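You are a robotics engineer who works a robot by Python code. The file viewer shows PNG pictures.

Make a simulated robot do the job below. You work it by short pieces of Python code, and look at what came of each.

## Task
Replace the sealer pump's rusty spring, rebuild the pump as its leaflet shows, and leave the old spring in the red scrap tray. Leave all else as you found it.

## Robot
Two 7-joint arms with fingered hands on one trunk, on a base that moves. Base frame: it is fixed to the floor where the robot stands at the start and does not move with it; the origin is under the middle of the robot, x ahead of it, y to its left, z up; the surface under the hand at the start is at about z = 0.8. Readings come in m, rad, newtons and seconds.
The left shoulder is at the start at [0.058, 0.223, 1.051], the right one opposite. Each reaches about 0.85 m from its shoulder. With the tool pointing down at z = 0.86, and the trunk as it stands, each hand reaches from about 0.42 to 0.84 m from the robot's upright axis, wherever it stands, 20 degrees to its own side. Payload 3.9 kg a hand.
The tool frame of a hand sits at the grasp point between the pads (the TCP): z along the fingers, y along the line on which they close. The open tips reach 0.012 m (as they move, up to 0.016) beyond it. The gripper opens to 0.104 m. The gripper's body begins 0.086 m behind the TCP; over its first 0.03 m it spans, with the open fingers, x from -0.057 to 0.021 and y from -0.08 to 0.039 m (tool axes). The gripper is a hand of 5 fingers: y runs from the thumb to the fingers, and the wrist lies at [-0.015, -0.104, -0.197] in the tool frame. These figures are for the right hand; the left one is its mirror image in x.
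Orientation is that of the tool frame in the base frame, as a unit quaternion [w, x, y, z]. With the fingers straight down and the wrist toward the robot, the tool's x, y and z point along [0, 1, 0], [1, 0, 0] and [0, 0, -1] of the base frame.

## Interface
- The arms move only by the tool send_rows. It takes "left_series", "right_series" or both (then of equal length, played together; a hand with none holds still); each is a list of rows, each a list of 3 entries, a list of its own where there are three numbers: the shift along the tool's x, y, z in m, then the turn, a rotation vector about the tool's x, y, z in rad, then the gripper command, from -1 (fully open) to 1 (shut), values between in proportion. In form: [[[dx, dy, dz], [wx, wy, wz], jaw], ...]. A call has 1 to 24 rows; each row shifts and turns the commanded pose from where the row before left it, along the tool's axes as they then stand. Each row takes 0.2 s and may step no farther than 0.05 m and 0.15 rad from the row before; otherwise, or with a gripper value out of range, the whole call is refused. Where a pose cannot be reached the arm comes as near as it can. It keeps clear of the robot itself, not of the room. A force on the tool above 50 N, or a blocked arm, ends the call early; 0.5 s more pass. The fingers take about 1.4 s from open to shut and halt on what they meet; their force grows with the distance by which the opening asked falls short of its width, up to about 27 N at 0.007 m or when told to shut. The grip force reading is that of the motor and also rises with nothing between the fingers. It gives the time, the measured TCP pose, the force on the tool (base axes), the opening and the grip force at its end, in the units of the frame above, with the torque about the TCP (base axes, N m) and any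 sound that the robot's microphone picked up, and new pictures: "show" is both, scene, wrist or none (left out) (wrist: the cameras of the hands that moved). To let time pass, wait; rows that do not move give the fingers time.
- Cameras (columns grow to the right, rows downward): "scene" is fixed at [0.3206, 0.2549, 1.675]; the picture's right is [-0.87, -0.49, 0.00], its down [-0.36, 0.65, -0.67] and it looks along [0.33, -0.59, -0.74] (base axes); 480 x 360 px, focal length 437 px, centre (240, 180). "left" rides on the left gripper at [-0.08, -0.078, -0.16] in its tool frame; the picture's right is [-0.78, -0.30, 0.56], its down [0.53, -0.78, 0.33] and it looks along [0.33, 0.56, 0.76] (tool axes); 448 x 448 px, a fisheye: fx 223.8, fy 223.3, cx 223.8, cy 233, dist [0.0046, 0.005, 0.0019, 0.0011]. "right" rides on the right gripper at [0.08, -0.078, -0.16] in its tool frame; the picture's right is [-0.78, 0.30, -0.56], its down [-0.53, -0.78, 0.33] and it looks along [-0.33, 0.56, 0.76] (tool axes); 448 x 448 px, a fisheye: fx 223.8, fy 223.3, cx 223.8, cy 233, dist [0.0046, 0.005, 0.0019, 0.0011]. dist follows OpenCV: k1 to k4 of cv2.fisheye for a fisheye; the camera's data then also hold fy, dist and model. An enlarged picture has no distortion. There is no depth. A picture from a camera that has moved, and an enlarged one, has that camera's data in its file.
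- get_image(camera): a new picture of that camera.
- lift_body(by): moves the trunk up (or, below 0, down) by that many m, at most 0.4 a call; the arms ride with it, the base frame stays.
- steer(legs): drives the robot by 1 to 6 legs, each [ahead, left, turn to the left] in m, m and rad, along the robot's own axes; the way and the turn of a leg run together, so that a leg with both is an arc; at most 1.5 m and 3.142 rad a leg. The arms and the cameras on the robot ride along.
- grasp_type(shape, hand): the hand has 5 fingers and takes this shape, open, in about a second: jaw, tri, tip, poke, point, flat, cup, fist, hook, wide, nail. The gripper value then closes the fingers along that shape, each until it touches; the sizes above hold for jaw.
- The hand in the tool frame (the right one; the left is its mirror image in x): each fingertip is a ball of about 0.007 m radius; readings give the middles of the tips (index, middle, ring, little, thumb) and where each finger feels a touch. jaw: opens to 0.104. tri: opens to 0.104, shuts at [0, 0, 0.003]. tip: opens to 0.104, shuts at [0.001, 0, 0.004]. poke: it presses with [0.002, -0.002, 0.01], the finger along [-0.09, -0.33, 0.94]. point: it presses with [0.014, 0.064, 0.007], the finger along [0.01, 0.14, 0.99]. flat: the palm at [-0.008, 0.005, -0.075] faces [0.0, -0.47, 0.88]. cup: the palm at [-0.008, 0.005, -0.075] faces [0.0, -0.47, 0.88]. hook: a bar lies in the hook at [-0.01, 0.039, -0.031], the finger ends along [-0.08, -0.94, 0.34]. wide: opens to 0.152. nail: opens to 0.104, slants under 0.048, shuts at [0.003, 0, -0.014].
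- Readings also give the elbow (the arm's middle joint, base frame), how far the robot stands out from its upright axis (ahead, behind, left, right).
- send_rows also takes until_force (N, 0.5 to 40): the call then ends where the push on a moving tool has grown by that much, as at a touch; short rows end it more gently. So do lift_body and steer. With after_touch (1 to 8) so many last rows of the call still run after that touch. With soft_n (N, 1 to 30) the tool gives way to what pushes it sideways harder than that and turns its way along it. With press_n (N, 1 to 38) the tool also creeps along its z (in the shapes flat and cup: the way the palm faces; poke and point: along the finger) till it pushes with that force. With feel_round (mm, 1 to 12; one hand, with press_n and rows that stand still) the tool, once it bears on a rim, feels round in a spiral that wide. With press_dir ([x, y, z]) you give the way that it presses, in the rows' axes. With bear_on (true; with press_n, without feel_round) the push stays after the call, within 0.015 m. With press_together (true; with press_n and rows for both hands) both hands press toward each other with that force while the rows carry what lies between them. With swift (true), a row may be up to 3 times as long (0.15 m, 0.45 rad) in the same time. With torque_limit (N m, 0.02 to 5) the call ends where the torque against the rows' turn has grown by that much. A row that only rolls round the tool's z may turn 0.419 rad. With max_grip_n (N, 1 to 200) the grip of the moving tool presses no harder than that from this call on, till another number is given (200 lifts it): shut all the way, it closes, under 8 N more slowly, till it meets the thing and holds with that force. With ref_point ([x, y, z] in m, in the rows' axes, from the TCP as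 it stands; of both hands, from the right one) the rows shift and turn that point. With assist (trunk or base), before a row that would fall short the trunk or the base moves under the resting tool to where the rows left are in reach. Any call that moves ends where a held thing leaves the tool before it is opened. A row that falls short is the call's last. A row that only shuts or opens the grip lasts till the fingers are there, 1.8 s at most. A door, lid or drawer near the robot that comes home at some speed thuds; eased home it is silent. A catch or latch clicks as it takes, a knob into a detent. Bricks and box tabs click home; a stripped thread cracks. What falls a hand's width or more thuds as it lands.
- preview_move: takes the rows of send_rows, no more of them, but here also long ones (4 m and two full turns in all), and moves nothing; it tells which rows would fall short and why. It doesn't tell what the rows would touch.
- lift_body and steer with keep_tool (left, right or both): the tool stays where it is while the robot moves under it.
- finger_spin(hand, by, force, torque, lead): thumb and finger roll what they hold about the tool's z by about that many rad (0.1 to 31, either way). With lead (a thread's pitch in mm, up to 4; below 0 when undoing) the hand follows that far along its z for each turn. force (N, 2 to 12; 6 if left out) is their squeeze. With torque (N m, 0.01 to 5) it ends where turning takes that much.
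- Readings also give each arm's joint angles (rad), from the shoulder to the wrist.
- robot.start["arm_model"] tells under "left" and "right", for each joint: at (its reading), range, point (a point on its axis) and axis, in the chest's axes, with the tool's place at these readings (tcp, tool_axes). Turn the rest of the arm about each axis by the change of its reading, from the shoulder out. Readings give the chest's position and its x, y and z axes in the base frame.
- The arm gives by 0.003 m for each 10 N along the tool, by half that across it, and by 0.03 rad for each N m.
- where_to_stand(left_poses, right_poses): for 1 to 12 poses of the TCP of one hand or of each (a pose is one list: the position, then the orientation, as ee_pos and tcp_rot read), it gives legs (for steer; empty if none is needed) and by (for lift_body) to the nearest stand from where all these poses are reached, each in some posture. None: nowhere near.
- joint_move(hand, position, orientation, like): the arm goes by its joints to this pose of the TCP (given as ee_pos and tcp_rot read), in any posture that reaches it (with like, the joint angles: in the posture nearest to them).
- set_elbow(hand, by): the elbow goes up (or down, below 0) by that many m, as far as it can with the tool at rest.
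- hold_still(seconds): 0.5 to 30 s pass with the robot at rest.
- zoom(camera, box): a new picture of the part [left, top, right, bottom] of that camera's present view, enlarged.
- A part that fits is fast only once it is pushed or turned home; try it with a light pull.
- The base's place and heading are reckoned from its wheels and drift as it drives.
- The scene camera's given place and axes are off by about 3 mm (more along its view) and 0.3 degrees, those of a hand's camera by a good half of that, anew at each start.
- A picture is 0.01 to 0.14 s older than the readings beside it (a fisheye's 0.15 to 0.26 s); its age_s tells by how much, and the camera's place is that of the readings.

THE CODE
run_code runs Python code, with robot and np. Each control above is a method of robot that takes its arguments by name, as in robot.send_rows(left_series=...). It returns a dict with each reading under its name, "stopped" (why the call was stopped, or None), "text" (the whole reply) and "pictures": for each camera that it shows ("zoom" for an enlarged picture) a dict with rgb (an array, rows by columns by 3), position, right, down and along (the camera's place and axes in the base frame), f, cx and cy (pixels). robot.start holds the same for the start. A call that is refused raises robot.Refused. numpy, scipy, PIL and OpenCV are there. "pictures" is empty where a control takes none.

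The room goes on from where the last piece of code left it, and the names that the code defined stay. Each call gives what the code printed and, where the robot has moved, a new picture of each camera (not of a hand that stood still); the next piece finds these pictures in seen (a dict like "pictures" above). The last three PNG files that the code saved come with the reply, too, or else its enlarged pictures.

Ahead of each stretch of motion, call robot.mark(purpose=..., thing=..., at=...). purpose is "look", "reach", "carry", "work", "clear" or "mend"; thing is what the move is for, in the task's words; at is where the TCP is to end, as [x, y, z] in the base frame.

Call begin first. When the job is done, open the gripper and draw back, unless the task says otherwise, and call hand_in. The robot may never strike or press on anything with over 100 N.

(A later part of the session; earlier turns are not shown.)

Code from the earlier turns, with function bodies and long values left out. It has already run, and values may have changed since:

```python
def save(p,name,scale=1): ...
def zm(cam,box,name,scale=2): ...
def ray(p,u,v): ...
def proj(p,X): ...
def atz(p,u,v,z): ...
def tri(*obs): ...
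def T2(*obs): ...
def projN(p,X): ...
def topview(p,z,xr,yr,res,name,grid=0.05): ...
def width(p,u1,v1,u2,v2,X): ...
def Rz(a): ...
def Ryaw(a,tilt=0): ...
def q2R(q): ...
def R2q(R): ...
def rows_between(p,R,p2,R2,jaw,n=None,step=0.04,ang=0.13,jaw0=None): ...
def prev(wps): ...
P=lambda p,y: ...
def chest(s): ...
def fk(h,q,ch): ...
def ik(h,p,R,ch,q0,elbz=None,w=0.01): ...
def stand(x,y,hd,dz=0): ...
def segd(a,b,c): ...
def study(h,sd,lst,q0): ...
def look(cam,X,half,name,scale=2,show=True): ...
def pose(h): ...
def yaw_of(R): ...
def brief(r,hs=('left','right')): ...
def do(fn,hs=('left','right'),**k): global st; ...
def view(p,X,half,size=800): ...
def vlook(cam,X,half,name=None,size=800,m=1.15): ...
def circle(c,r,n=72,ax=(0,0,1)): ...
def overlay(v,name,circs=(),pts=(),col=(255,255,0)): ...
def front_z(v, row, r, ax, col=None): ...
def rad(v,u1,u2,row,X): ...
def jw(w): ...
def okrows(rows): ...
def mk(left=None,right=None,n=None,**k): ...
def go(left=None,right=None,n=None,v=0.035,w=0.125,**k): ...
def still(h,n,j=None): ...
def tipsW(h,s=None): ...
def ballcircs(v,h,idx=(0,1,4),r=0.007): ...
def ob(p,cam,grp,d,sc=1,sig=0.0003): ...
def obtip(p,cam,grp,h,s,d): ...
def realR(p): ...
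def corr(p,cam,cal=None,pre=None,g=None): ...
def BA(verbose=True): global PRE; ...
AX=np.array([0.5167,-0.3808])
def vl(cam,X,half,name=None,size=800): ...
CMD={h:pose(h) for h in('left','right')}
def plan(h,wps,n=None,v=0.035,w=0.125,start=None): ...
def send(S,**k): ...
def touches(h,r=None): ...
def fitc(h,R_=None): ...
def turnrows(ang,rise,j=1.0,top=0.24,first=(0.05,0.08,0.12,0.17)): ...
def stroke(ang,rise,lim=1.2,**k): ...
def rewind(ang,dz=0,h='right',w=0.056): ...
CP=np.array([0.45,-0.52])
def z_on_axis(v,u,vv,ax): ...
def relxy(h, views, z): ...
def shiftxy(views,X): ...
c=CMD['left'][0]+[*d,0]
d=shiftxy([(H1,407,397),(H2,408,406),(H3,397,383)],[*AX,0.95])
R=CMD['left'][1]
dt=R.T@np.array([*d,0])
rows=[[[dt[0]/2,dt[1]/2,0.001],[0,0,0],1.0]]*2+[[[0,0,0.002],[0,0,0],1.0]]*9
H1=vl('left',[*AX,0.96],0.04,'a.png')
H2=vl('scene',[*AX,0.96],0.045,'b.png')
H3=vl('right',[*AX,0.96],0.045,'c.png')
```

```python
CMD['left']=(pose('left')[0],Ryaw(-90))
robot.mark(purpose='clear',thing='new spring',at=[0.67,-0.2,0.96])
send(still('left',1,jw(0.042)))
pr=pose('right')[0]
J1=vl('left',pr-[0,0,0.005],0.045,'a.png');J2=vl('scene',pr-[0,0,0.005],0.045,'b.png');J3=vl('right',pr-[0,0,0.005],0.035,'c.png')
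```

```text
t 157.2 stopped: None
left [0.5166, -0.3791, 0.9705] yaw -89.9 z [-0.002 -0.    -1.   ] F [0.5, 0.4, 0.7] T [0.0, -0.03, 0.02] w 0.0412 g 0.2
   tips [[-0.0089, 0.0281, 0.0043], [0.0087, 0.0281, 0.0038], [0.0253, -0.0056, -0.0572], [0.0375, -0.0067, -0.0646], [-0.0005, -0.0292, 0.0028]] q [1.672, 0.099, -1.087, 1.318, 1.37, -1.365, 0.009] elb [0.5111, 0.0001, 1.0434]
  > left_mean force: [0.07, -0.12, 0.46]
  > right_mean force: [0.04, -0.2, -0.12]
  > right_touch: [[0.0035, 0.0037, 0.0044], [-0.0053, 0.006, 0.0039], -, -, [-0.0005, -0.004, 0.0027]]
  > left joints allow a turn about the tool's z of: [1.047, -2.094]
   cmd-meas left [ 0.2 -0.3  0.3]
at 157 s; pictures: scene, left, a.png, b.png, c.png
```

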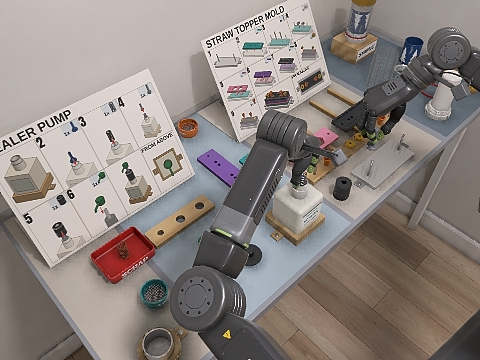

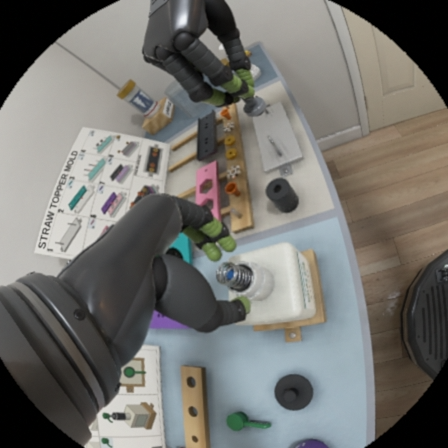

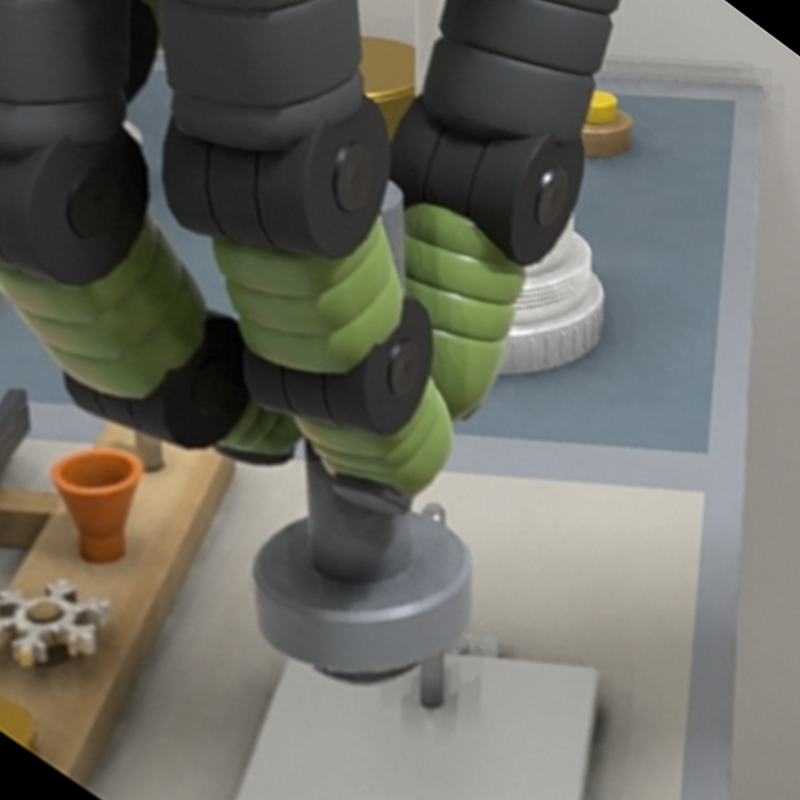

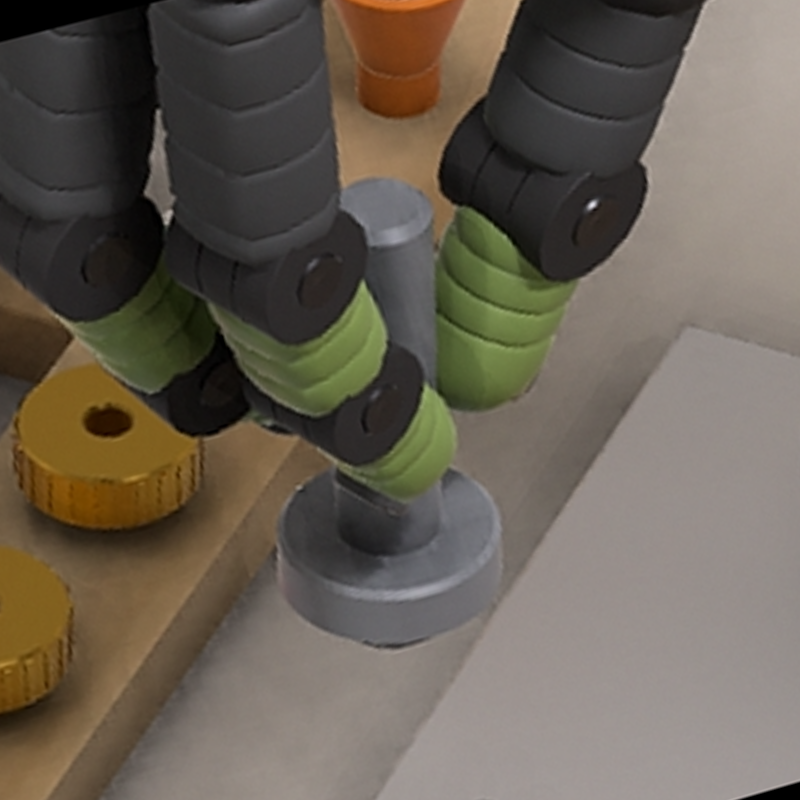

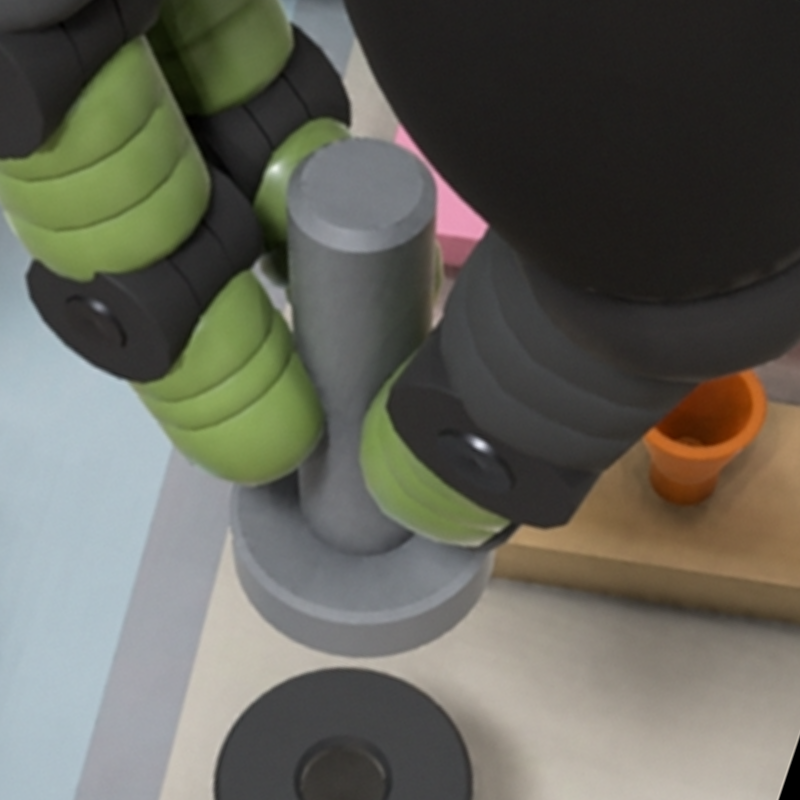

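```python
robot.mark(purpose='carry',thing='pump plunger',at=[0.516,-0.383,1.009])
c=CMD['left'][0]
L=mk(left=[(c+[0,0,0.035],None),([0.60,-0.28,1.0],Ryaw(-96)),([0.67,-0.2,0.96],Ryaw(-100))],v=0.028)['left_series']
Rr_=mk(right=[([0.46,-0.455,1.04],None),([0.511,-0.388,1.036],None),([0.516,-0.3829,1.022],None)],v=0.028)['right_series']
k=5;Rr_=[[[0,0,0],[0,0,0],1.0]]*k+Rr_+[[[0,0,0],[0,0,0],1.0]]
n=max(len(L),len(Rr_));L=L+[[[0,0,0],[0,0,0],L[-1][2]]]*(n-len(L));Rr_=Rr_+[[[0,0,0],[0,0,0],1.0]]*(n-len(Rr_));print(n)
S=dict(left_series=L,right_series=Rr_);t=robot.preview_move(**S)['text'];print(t[:200]);assert 'fall short' not in t
send(S)
G1=vl('left',[*AX,0.99],0.05,'a.png');G2=vl('scene',[*AX,0.99],0.05,'b.png');G3=vl('right',[*AX,0.99],0.04,'c.png')
```

```text
15
every row is in reach
left fingertips at the last pose, as now bent (base frame): [[0.656, -0.227, 0.956], [0.674, -0.23, 0.956], [0.696, -0.2, 1.017], [0.708, -0.201, 1.024], [0.675, -0.172, 0.957]]

t 160.6 stopped: None
left [0.6705, -0.2001, 0.9587] yaw -100.1 z [-0.004 -0.004 -1.   ] F [0.3, -0.3, 0.3] T [0.0, 0.01, -0.02] w 0.0413 g 0.1
   tips [[-0.0089, 0.0281, 0.0043], [0.0087, 0.0281, 0.0038], [0.0254, -0.0072, -0.0549], [0.0366, -0.0077, -0.0617], [-0.0005, -0.0292, 0.0028]] q [1.593, 0.454, -0.913, 1.155, 1.611, -1.55, -0.661] elb [0.5328, 0.1198, 1.0242]
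right [0.5158, -0.3827, 1.0257] yaw 39.9 z [ 0.001 -0.003 -1.   ] F [0.2, 0.1, -0.6] T [0.02, 0.01, 0.01] w 0.0026 g 8.0
   tips [[0.0088, 0.0065, 0.0038], [-0.0092, 0.0092, 0.0036], [-0.0253, -0.0044, -0.0668], [-0.0366, -0.0055, -0.0699], [-0.0003, -0.0098, 0.0032]] q [1.941, 0.698, -1.344, 1.534, 1.869, -1.304, -0.227] elb [0.1777, -0.5661, 1.1152]
  > right_touch: [[0.0056, 0.0042, 0.0043], [-0.0049, 0.0063, 0.0039], -, -, [-0.0003, -0.004, 0.0032]]
  > left joints allow a turn about the tool's z of: [0.698, -3.142]
  > right joints allow a turn about the tool's z of: [3.142, -1.222]
   cmd-meas left [-0.5  0.1  1.3]
   cmd-meas right [ 0.2 -0.2 -3.7]
at 161 s; pictures: scene, right, left, a.png, b.png, c.png
```

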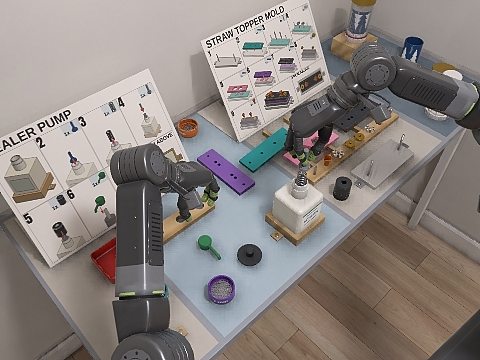

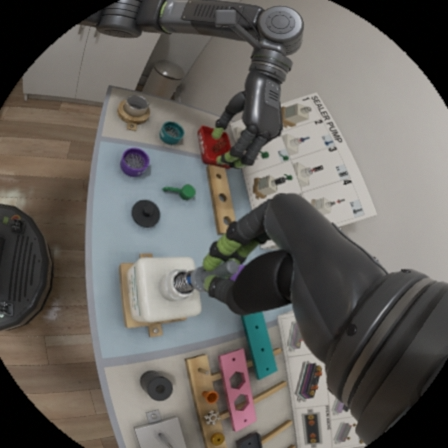

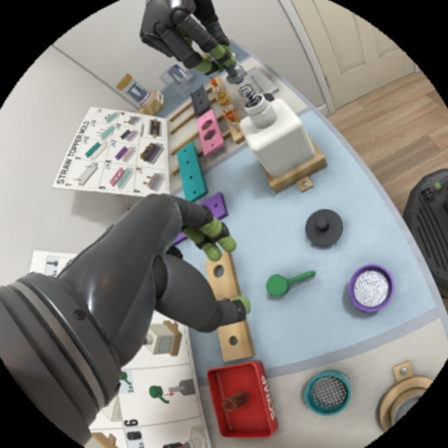

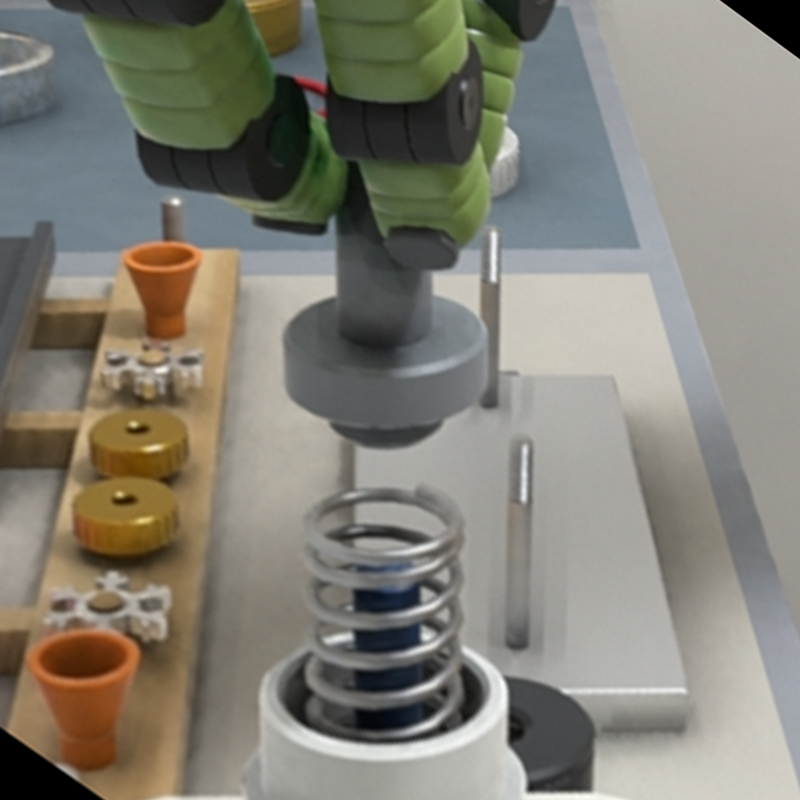

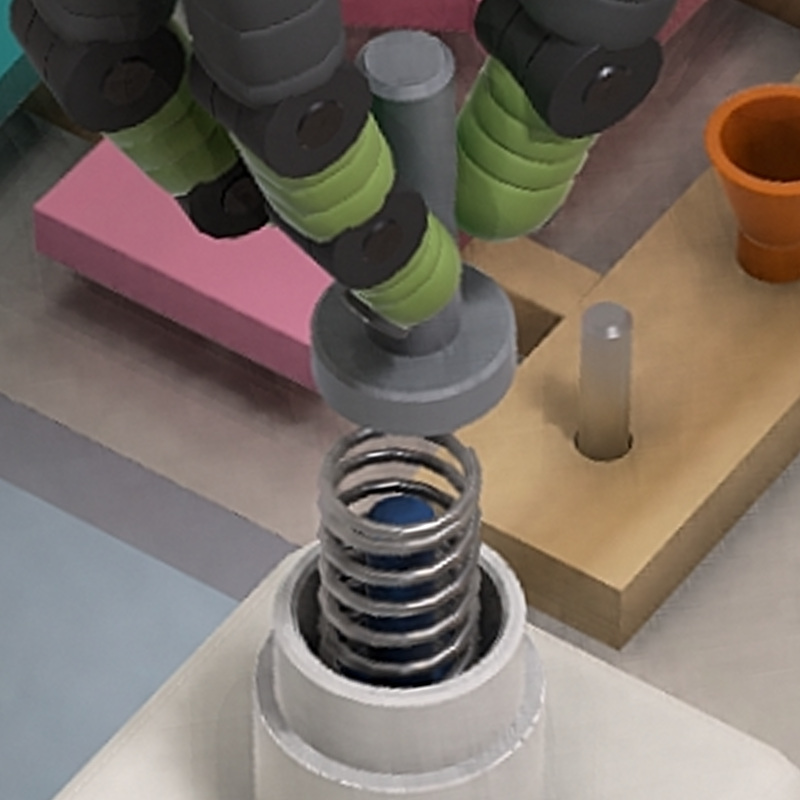

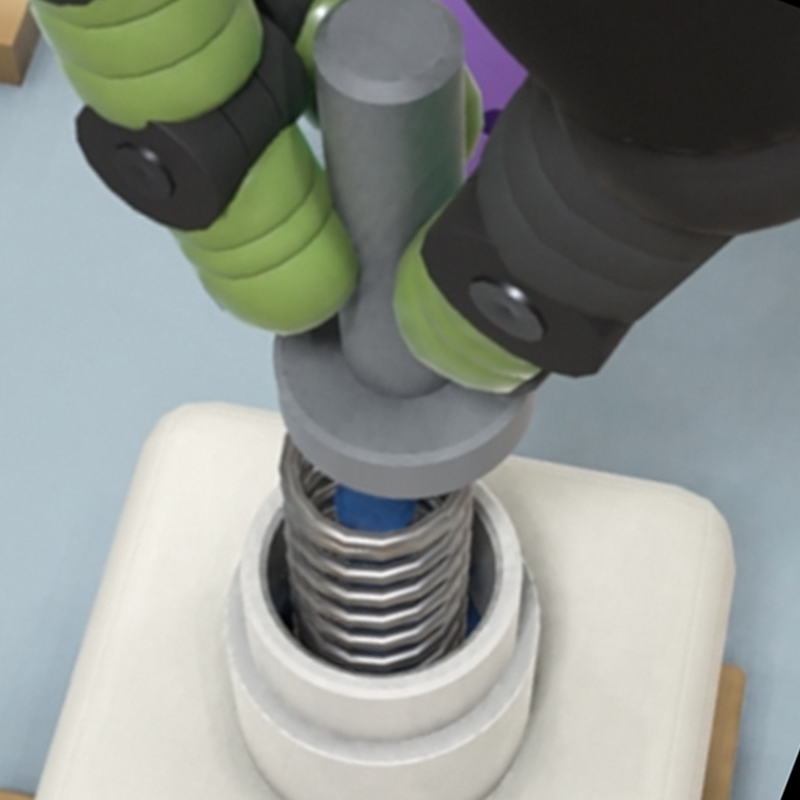

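```python
d=shiftxy([(G1,386,385),(G2,415,400),(G3,406,378)],[*AX,0.985])
c=CMD['right'][0]+[*d,0]
go(right=[(c+[0,0,-0.008],None)],n=3)
send(still('right',1))
G1=vl('left',[*AX,0.985],0.04,'a.png');G2=vl('scene',[*AX,0.985],0.045,'b.png');G3=vl('right',[*AX,0.985],0.04,'c.png')
```

```text
shift mm [1.0837 2.7723] res [-0.02  0.02 -0.01]
t 161.5 stopped: None
right [0.5157, -0.3802, 1.0147] yaw 39.9 z [ 0.002 -0.001 -1.   ] F [-0.1, -0.6, -1.0] T [0.02, 0.0, 0.01] w 0.0026 g 7.8
   tips [[0.0088, 0.0065, 0.0038], [-0.0092, 0.0092, 0.0036], [-0.0253, -0.0044, -0.0668], [-0.0366, -0.0055, -0.0699], [-0.0003, -0.0098, 0.0032]] q [1.923, 0.7, -1.347, 1.55, 1.854, -1.285, -0.222] elb [0.18, -0.5704, 1.1084]
  > right_touch: [[0.0042, 0.0041, 0.0041], [-0.0042, 0.0058, 0.0041], -, -, [-0.0002, -0.0039, 0.0035]]
  > right joints allow a turn about the tool's z of: [3.142, -1.396]
   cmd-meas right [ 1.4  0.1 -0.7]
t 161.9 stopped: None
right [0.5156, -0.3803, 1.0147] yaw 39.9 z [ 0.002 -0.001 -1.   ] F [0.2, -0.7, -1.4] T [0.02, 0.02, 0.0] w 0.0025 g 8.2
   tips [[0.0088, 0.0065, 0.0038], [-0.0092, 0.0092, 0.0036], [-0.0253, -0.0044, -0.0668], [-0.0366, -0.0055, -0.0699], [-0.0003, -0.0098, 0.0032]] q [1.923, 0.7, -1.347, 1.548, 1.854, -1.285, -0.222] elb [0.18, -0.5704, 1.1084]
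  > left_mean force: [0.1, 0.14, 0.19]
  > right_mean force: [-0.06, 0.16, 0.02]
  > right_touch: [[0.005, 0.0034, 0.0037], [-0.0052, 0.005, 0.0034], -, -, [-0.0001, -0.004, 0.0029]]
  > right joints allow a turn about the tool's z of: [3.142, -1.396]
   cmd-meas right [ 1.5  0.2 -0.7]
at 162 s; pictures: scene, right, a.png, b.png, c.png
```

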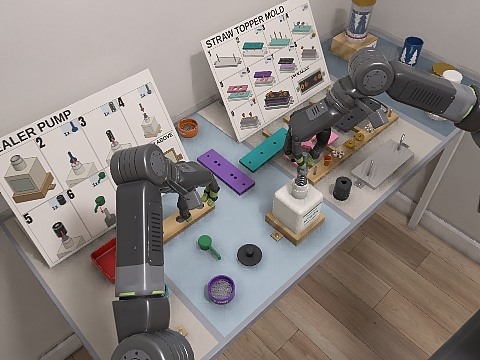

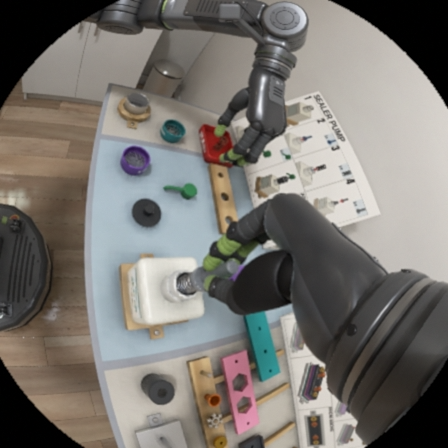

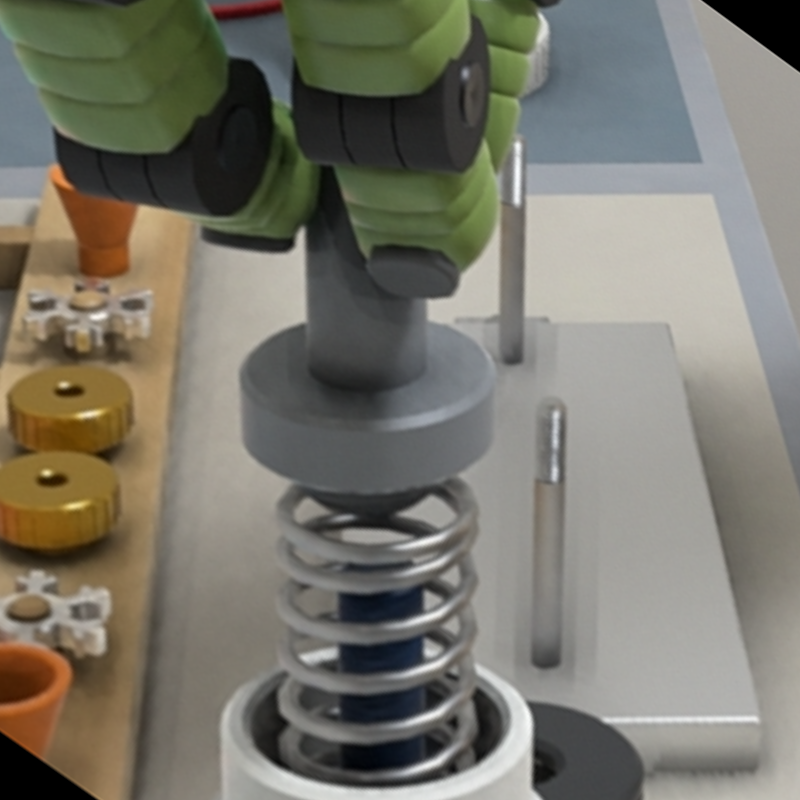

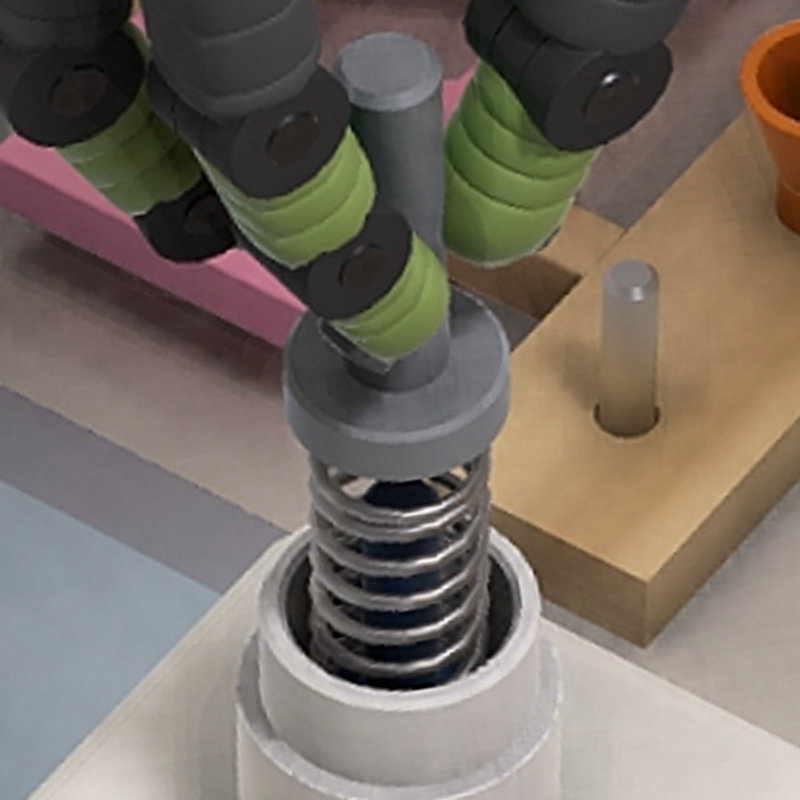

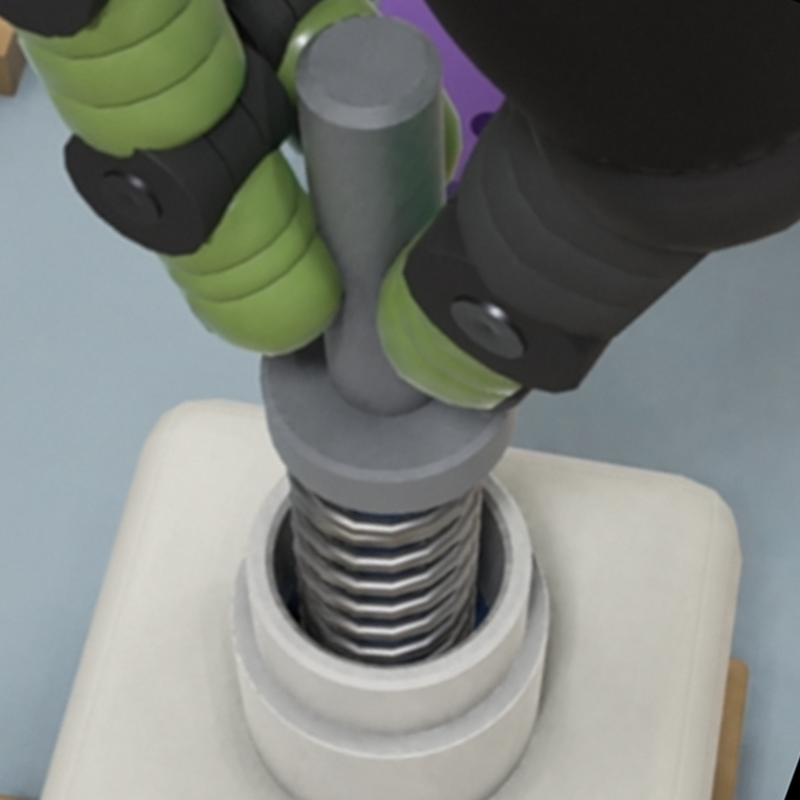

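```python
d=shiftxy([(G1,368,378),(G2,398,401),(G3,389,384)],[*AX,0.98])
R=CMD['right'][1];dt=R.T@np.array([*d,0])
rows=[[[dt[0],dt[1],0.0005],[0,0,0],1.0]]+[[[0,0,0.0012],[0,0,0],1.0]]*8
send({'right_series':rows},until_force=1.5)
G1=vl('left',[*AX,0.985],0.04,'a.png');G2=vl('scene',[*AX,0.985],0.045,'b.png');G3=vl('right',[*AX,0.985],0.04,'c.png')
```

```text
shift mm [-0.7047  0.6747] res [-0.12  0.13 -0.08]
t 164.0 stopped: stopped in row 8 (right hand): the force on the tool changed by as much as was asked; the commanded pose now lies on the row's line, as far along as the tool got
right [0.5159, -0.3802, 1.0087] yaw 39.9 z [ 0.002 -0.001 -1.   ] F [-0.8, 0.1, 0.8] T [0.04, -0.01, 0.03] w 0.0024 g 9.0
   tips [[0.0088, 0.0065, 0.0038], [-0.0086, 0.0093, 0.0042], [-0.0253, -0.0044, -0.0668], [-0.0366, -0.0055, -0.0699], [-0.0003, -0.0098, 0.0032]] q [1.911, 0.703, -1.349, 1.562, 1.845, -1.274, -0.216] elb [0.1794, -0.5683, 1.1088]
  > right_touch: [[0.0034, 0.004, 0.004], [-0.0043, 0.0062, 0.0053], -, -, [0.0004, -0.0038, 0.0033]]
  > right joints allow a turn about the tool's z of: [3.316, -1.396]
  > stopped in row 8 (right hand): the force on the tool changed by as much as was asked; the commanded pose now lies on the row's line, as far along as the tool got
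   cmd-meas right [0. 0. 0.]
at 164 s; pictures: scene, right, a.png, b.png, c.png
```

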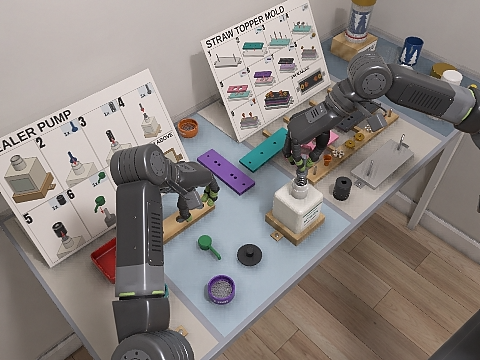

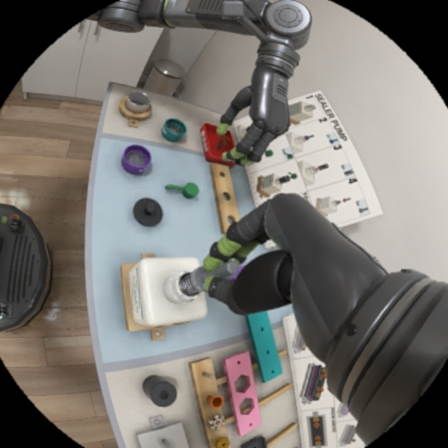

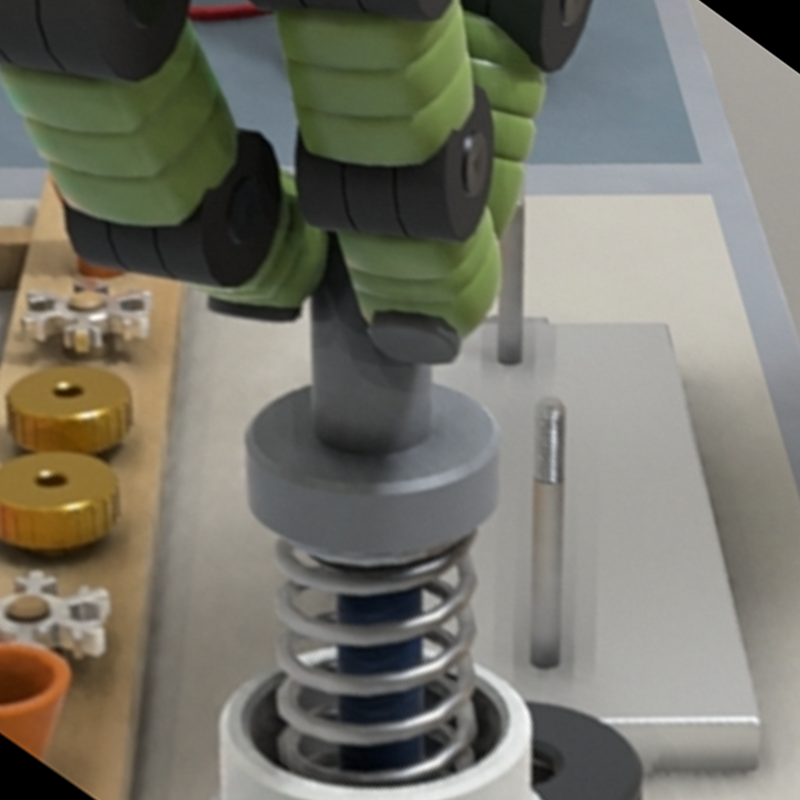

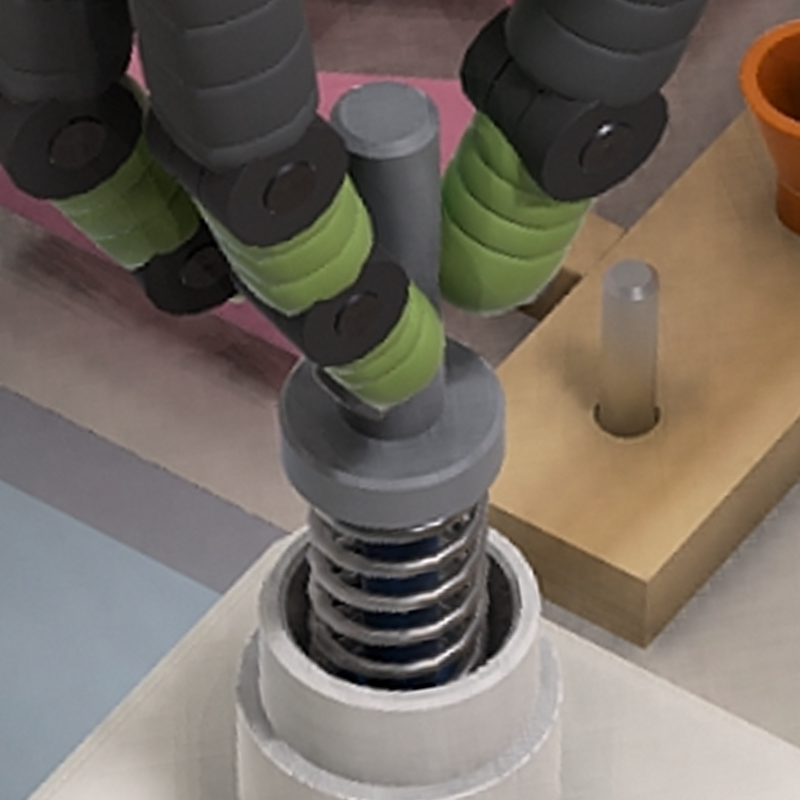

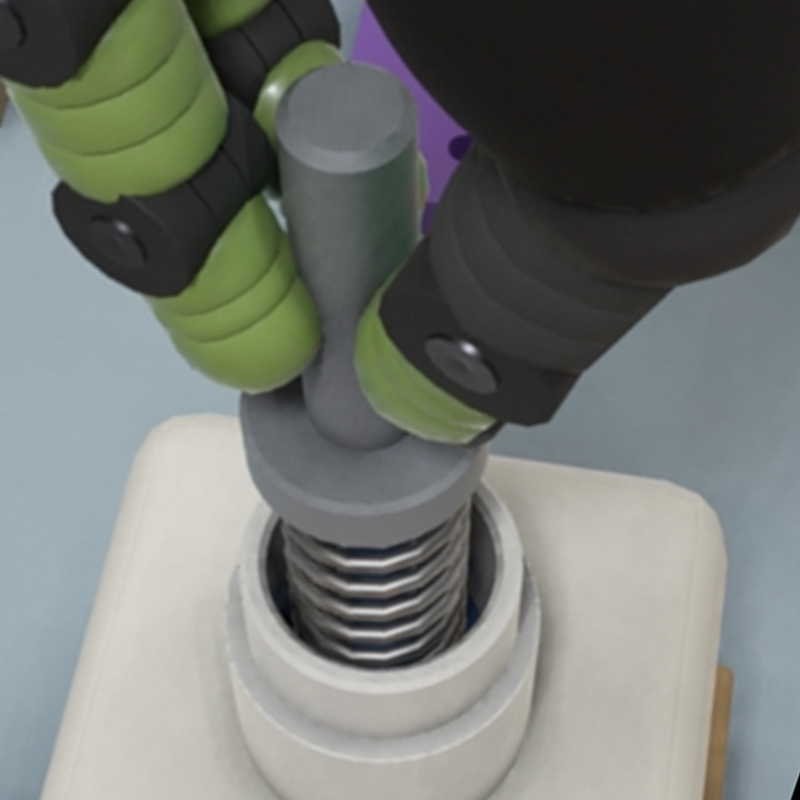

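```python
CMD['right']=(pose('right')[0],Ryaw(40))
robot.mark(purpose='clear',thing='pump plunger',at=[0.516,-0.38,1.055])
send(still('right',1,jw(0.04)))
robot.mark(purpose='reach',thing='pump collar',at=[0.45,-0.5205,0.84])
c=CMD['right'][0]
go(right=[(c+[0,0,0.045],None),([0.485,-0.44,1.055],None,jw(0.05)),([0.452,-0.515,0.95],None,jw(0.06)),([0.450,-0.5205,0.88],None),([0.450,-0.5205,0.84],None)],v=0.03)
G1=vl('left',[*AX,0.99],0.055,'a.png');G2=vl('scene',[*CP,0.84],0.055,'b.png');G3=vl('right',[*CP,0.84],0.05,'c.png')
```

```text
t 165.7 stopped: None
right [0.5159, -0.3801, 1.0085] yaw 39.9 z [ 0.002 -0.001 -1.   ] F [0.5, -0.3, -0.4] T [0.02, 0.02, -0.01] w 0.0379 g 0.0
   tips [[0.0091, 0.0271, 0.0041], [-0.009, 0.0272, 0.0043], [-0.0252, -0.0062, -0.0561], [-0.0365, -0.0077, -0.0629], [-0.0001, -0.028, 0.0029]] q [1.911, 0.703, -1.349, 1.562, 1.845, -1.274, -0.216] elb [0.1794, -0.5683, 1.1088]
  > left_mean force: [0.12, 0.34, 0.1]
  > right_mean force: [-0.02, -0.07, 0.43]
  > right joints allow a turn about the tool's z of: [3.316, -1.396]
   cmd-meas right [ 0.  -0.1  0.2]
t 169.1 stopped: None
right [0.4517, -0.5195, 0.8404] yaw 39.9 z [ 0.002 -0.001 -1.   ] F [0.5, 0.2, 0.0] T [0.0, -0.01, 0.0] w 0.0606 g 0.0
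   tips [[0.0091, 0.0352, 0.0053], [-0.0079, 0.0372, 0.0043], [-0.0253, -0.0064, -0.0546], [-0.0364, -0.0085, -0.0618], [0.0003, -0.0379, 0.0027]] q [1.571, 1.054, -1.384, 1.593, 1.874, -1.086, -0.677] elb [0.0759, -0.6075, 1.0314]
  > right joints allow a turn about the tool's z of: [3.491, -2.269]
   cmd-meas right [-1.7 -1.  -0.4]
at 169 s; pictures: scene, right, a.png, b.png, c.png
```

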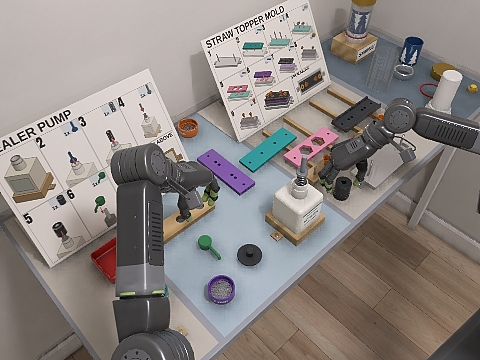

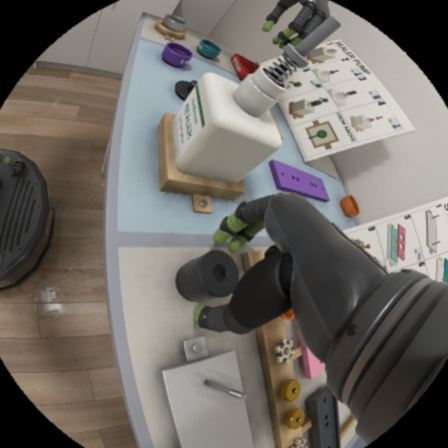

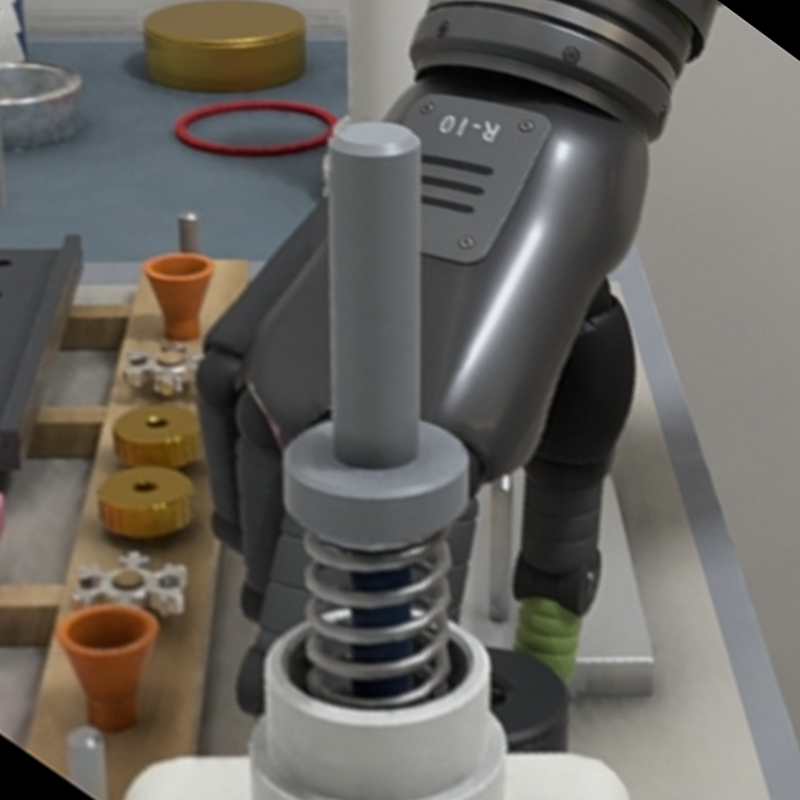

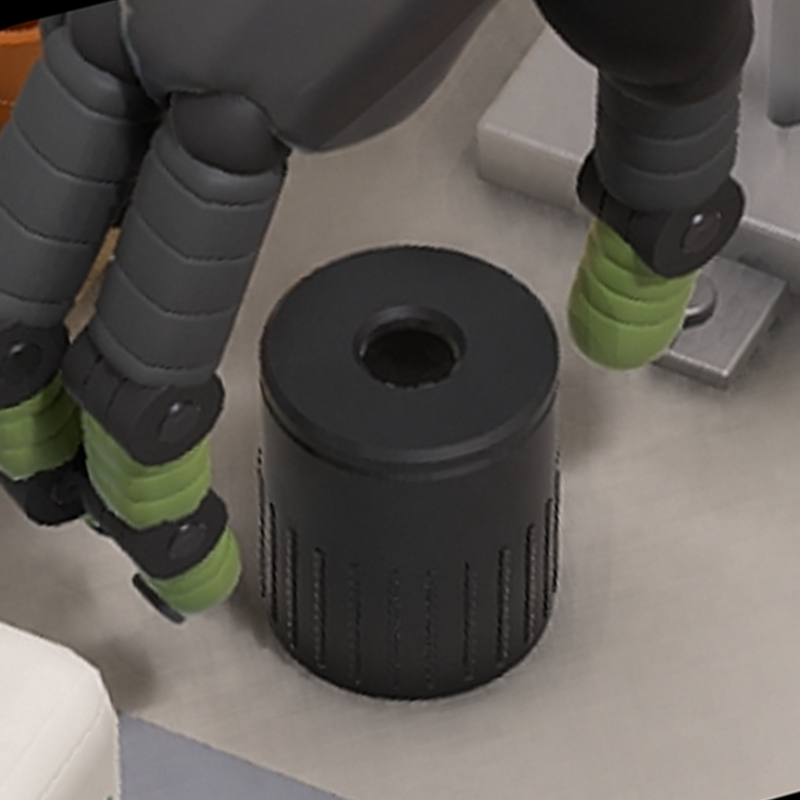

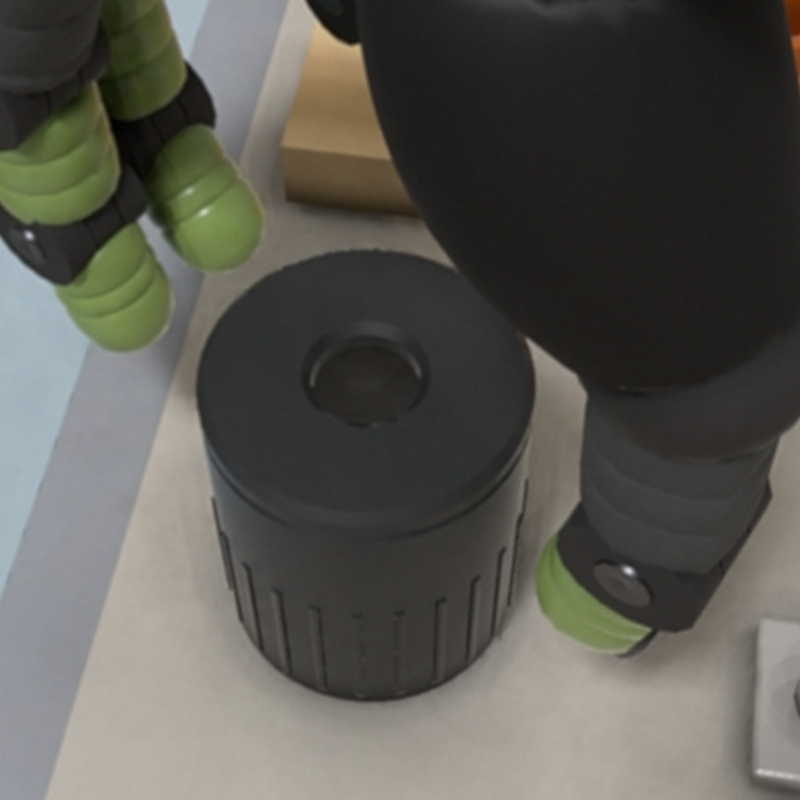

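```python
send(still('right',1,1.0),max_grip_n=200)
fitc('right')
robot.mark(purpose='carry',thing='pump collar',at=[0.518,-0.382,0.99])
c=CMD['right'][0]
go(right=[(c+[0,0,0.05],None),([0.455,-0.505,1.02],Ryaw(52)),([0.495,-0.425,1.092],Ryaw(78)),([0.5175,-0.3815,1.088],Ryaw(90))],v=0.032)
send(still('right',1))
G1=vl('left',[*AX,1.04],0.06,'a.png');G2=vl('scene',[*AX,1.04],0.06,'b.png');G3=vl('right',[*AX,1.04],0.05,'c.png')
```

```text
t 170.6 stopped: None
right [0.4517, -0.5197, 0.8401] yaw 39.9 z [ 0.002 -0.001 -1.   ] F [-0.3, -0.2, -0.3] T [0.0, -0.02, 0.03] w 0.0332 g 18.9
   tips [[0.0086, 0.0209, 0.0038], [-0.0087, 0.0204, 0.0037], [-0.0251, -0.0064, -0.0555], [-0.0384, -0.0086, -0.0621], [-0.0009, -0.0289, 0.0028]] q [1.569, 1.054, -1.384, 1.592, 1.874, -1.086, -0.677] elb [0.0759, -0.6075, 1.0314]
  > left_mean force: [0.24, 0.05, 0.21]
  > right_mean force: [0.16, 0.18, 0.08]
  > right_touch: [[0.0072, 0.0168, 0.0038], [-0.0071, 0.0161, 0.0041], -, -, [-0.0003, -0.0229, 0.0027]]
  > right joints allow a turn about the tool's z of: [3.491, -2.269]
   cmd-meas right [-1.7 -0.8 -0.1]
  centre tool [ 0.001  -0.0026] r 0.0204 base [ 0.4491 -0.5206  0.8401]
  centre tool [ 0.0006 -0.0034] r 0.0256 base [ 0.4487 -0.5214  0.8401]
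t 173.9 stopped: None
right [0.5178, -0.3797, 1.0875] yaw 89.8 z [-0.    -0.008 -1.   ] F [-0.4, -0.2, 0.4] T [0.01, -0.02, 0.04] w 0.0289 g 23.7
   tips [[0.0079, 0.0213, 0.0031], [-0.0093, 0.0204, 0.0031], [-0.0255, -0.0034, -0.065], [-0.0374, -0.0054, -0.0705], [0.0027, -0.0269, 0.0031]] q [2.018, 0.353, -1.232, 0.873, 2.168, -1.894, -1.162] elb [0.2609, -0.4953, 1.1427]
  > right_touch: [[0.007, 0.0183, 0.004], [-0.0076, 0.016, 0.0026], -, -, [0.0017, -0.022, 0.0025]]
  > right joints allow a turn about the tool's z of: [3.84, -0.175]
   cmd-meas right [-0.3 -1.8  0.5]
t 174.3 stopped: None
right [0.5179, -0.3796, 1.0876] yaw 89.8 z [-0.    -0.006 -1.   ] F [-1.0, 0.4, -0.2] T [0.01, 0.01, 0.01] w 0.028 g 25.0
   tips [[0.0092, 0.0213, 0.0044], [-0.0093, 0.0204, 0.0031], [-0.0255, -0.0034, -0.065], [-0.0374, -0.0054, -0.0705], [0.001, -0.0264, 0.0037]] q [2.018, 0.353, -1.232, 0.873, 2.168, -1.89, -1.162] elb [0.2609, -0.4953, 1.1427]
  > left_mean force: [0.46, 0.06, -0.02]
  > right_mean force: [0.17, 0.37, -0.61]
  > right_touch: [[0.0083, 0.018, 0.0039], [-0.0072, 0.0158, 0.0037], -, -, [0.0002, -0.0224, 0.004]]
  > right joints allow a turn about the tool's z of: [3.84, -0.175]
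   cmd-meas right [-0.4 -1.9  0.4]
at 174 s; pictures: scene, right, a.png, b.png, c.png
```

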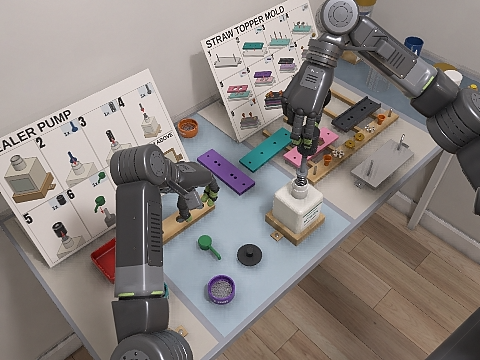

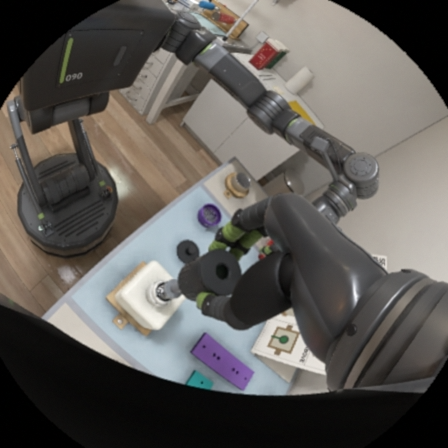

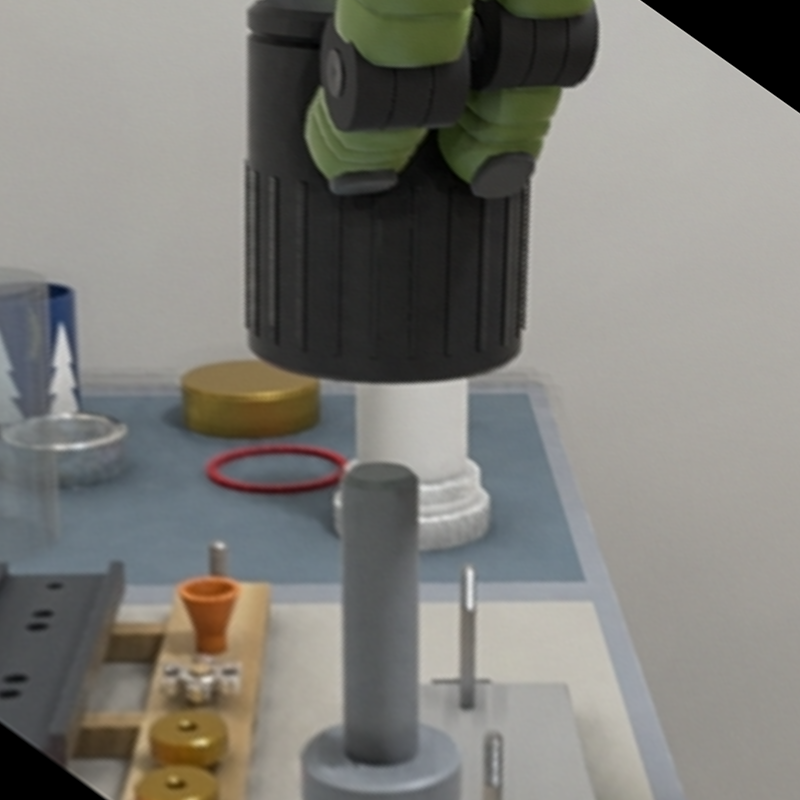

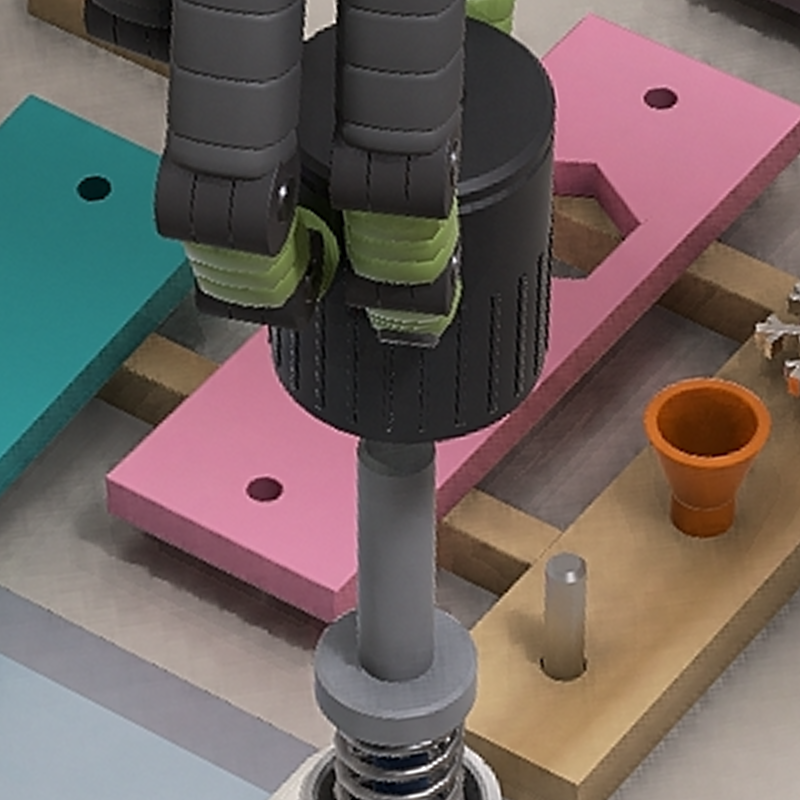

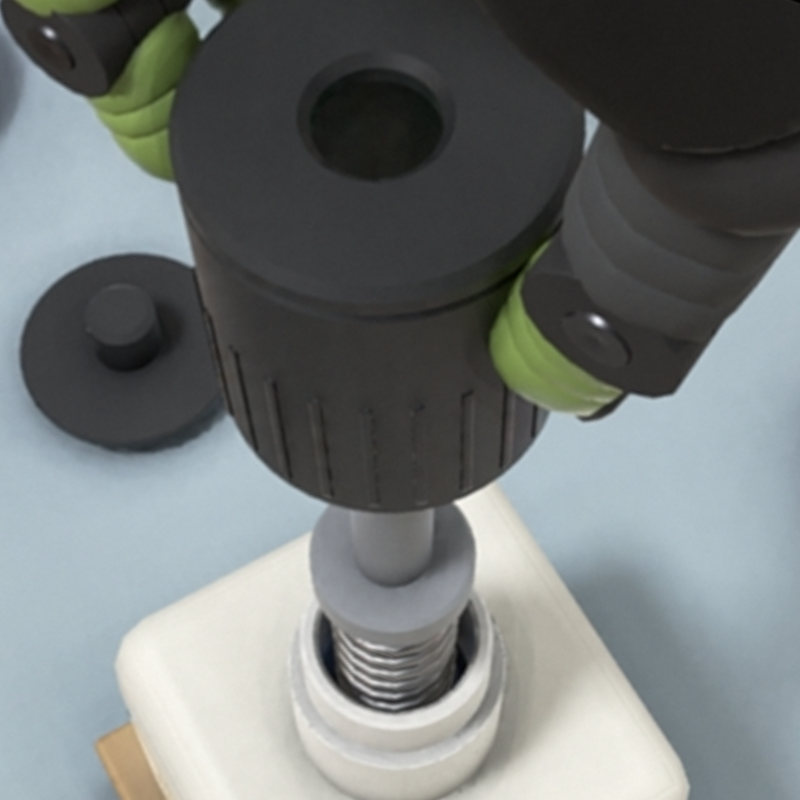

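```python
d=shiftxy([(G1,387,380),(G2,411,396),(G3,384,391)],[*AX,1.045])
c=CMD['right'][0]+[*d,0]
go(right=[(c+[0,0,-0.012],None),(c+[0,0,-0.053],None)],v=0.012)
send(still('right',1))
G1=vl('left',[*AX,1.0],0.055,'a.png');G2=vl('scene',[*AX,1.0],0.055,'b.png');G3=vl('right',[*AX,1.01],0.05,'c.png')
```

```text
shift mm [1.839  0.8879] res [-0.41  0.22 -0.27]
t 175.9 stopped: None
right [0.5206, -0.3801, 1.0337] yaw 89.8 z [-0.002 -0.006 -1.   ] F [0.0, 0.2, -0.2] T [-0.01, -0.02, 0.0] w 0.0279 g 24.9
   tips [[0.0084, 0.0222, 0.0044], [-0.0093, 0.0204, 0.0031], [-0.0255, -0.0034, -0.065], [-0.0374, -0.0054, -0.0705], [-0.0008, -0.026, 0.0037]] q [1.909, 0.414, -1.25, 1.005, 2.14, -1.796, -1.175] elb [0.2569, -0.5138, 1.1159]
  > right_touch: [[0.007, 0.0176, 0.0042], [-0.0067, 0.0172, 0.0035], -, -, [0.0003, -0.0218, 0.0021]]
  > right joints allow a turn about the tool's z of: [4.014, -0.349]
   cmd-meas right [-1.3 -0.5  1.3]
t 176.1 stopped: None
right [0.5203, -0.3799, 1.0341] yaw 89.8 z [-0.    -0.006 -1.   ] F [0.7, 0.1, 0.1] T [-0.02, 0.02, -0.05] w 0.0279 g 25.4
   tips [[0.0084, 0.0222, 0.0044], [-0.0093, 0.0204, 0.0031], [-0.0255, -0.0034, -0.065], [-0.0374, -0.0054, -0.0705], [-0.0008, -0.026, 0.0037]] q [1.909, 0.414, -1.248, 1.005, 2.14, -1.796, -1.175] elb [0.2555, -0.513, 1.1147]
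  > left_mean force: [0.51, -0.28, 0.09]
  > right_mean force: [0.49, 0.19, -0.7]
  > right_touch: [[0.0073, 0.018, 0.0037], [-0.0077, 0.017, 0.0032], -, -, [0.0, -0.0221, 0.0035]]
  > right joints allow a turn about the tool's z of: [4.014, -0.349]
   cmd-meas right [-1.  -0.7  0.9]
at 176 s; pictures: scene, right, a.png, b.png, c.png
```

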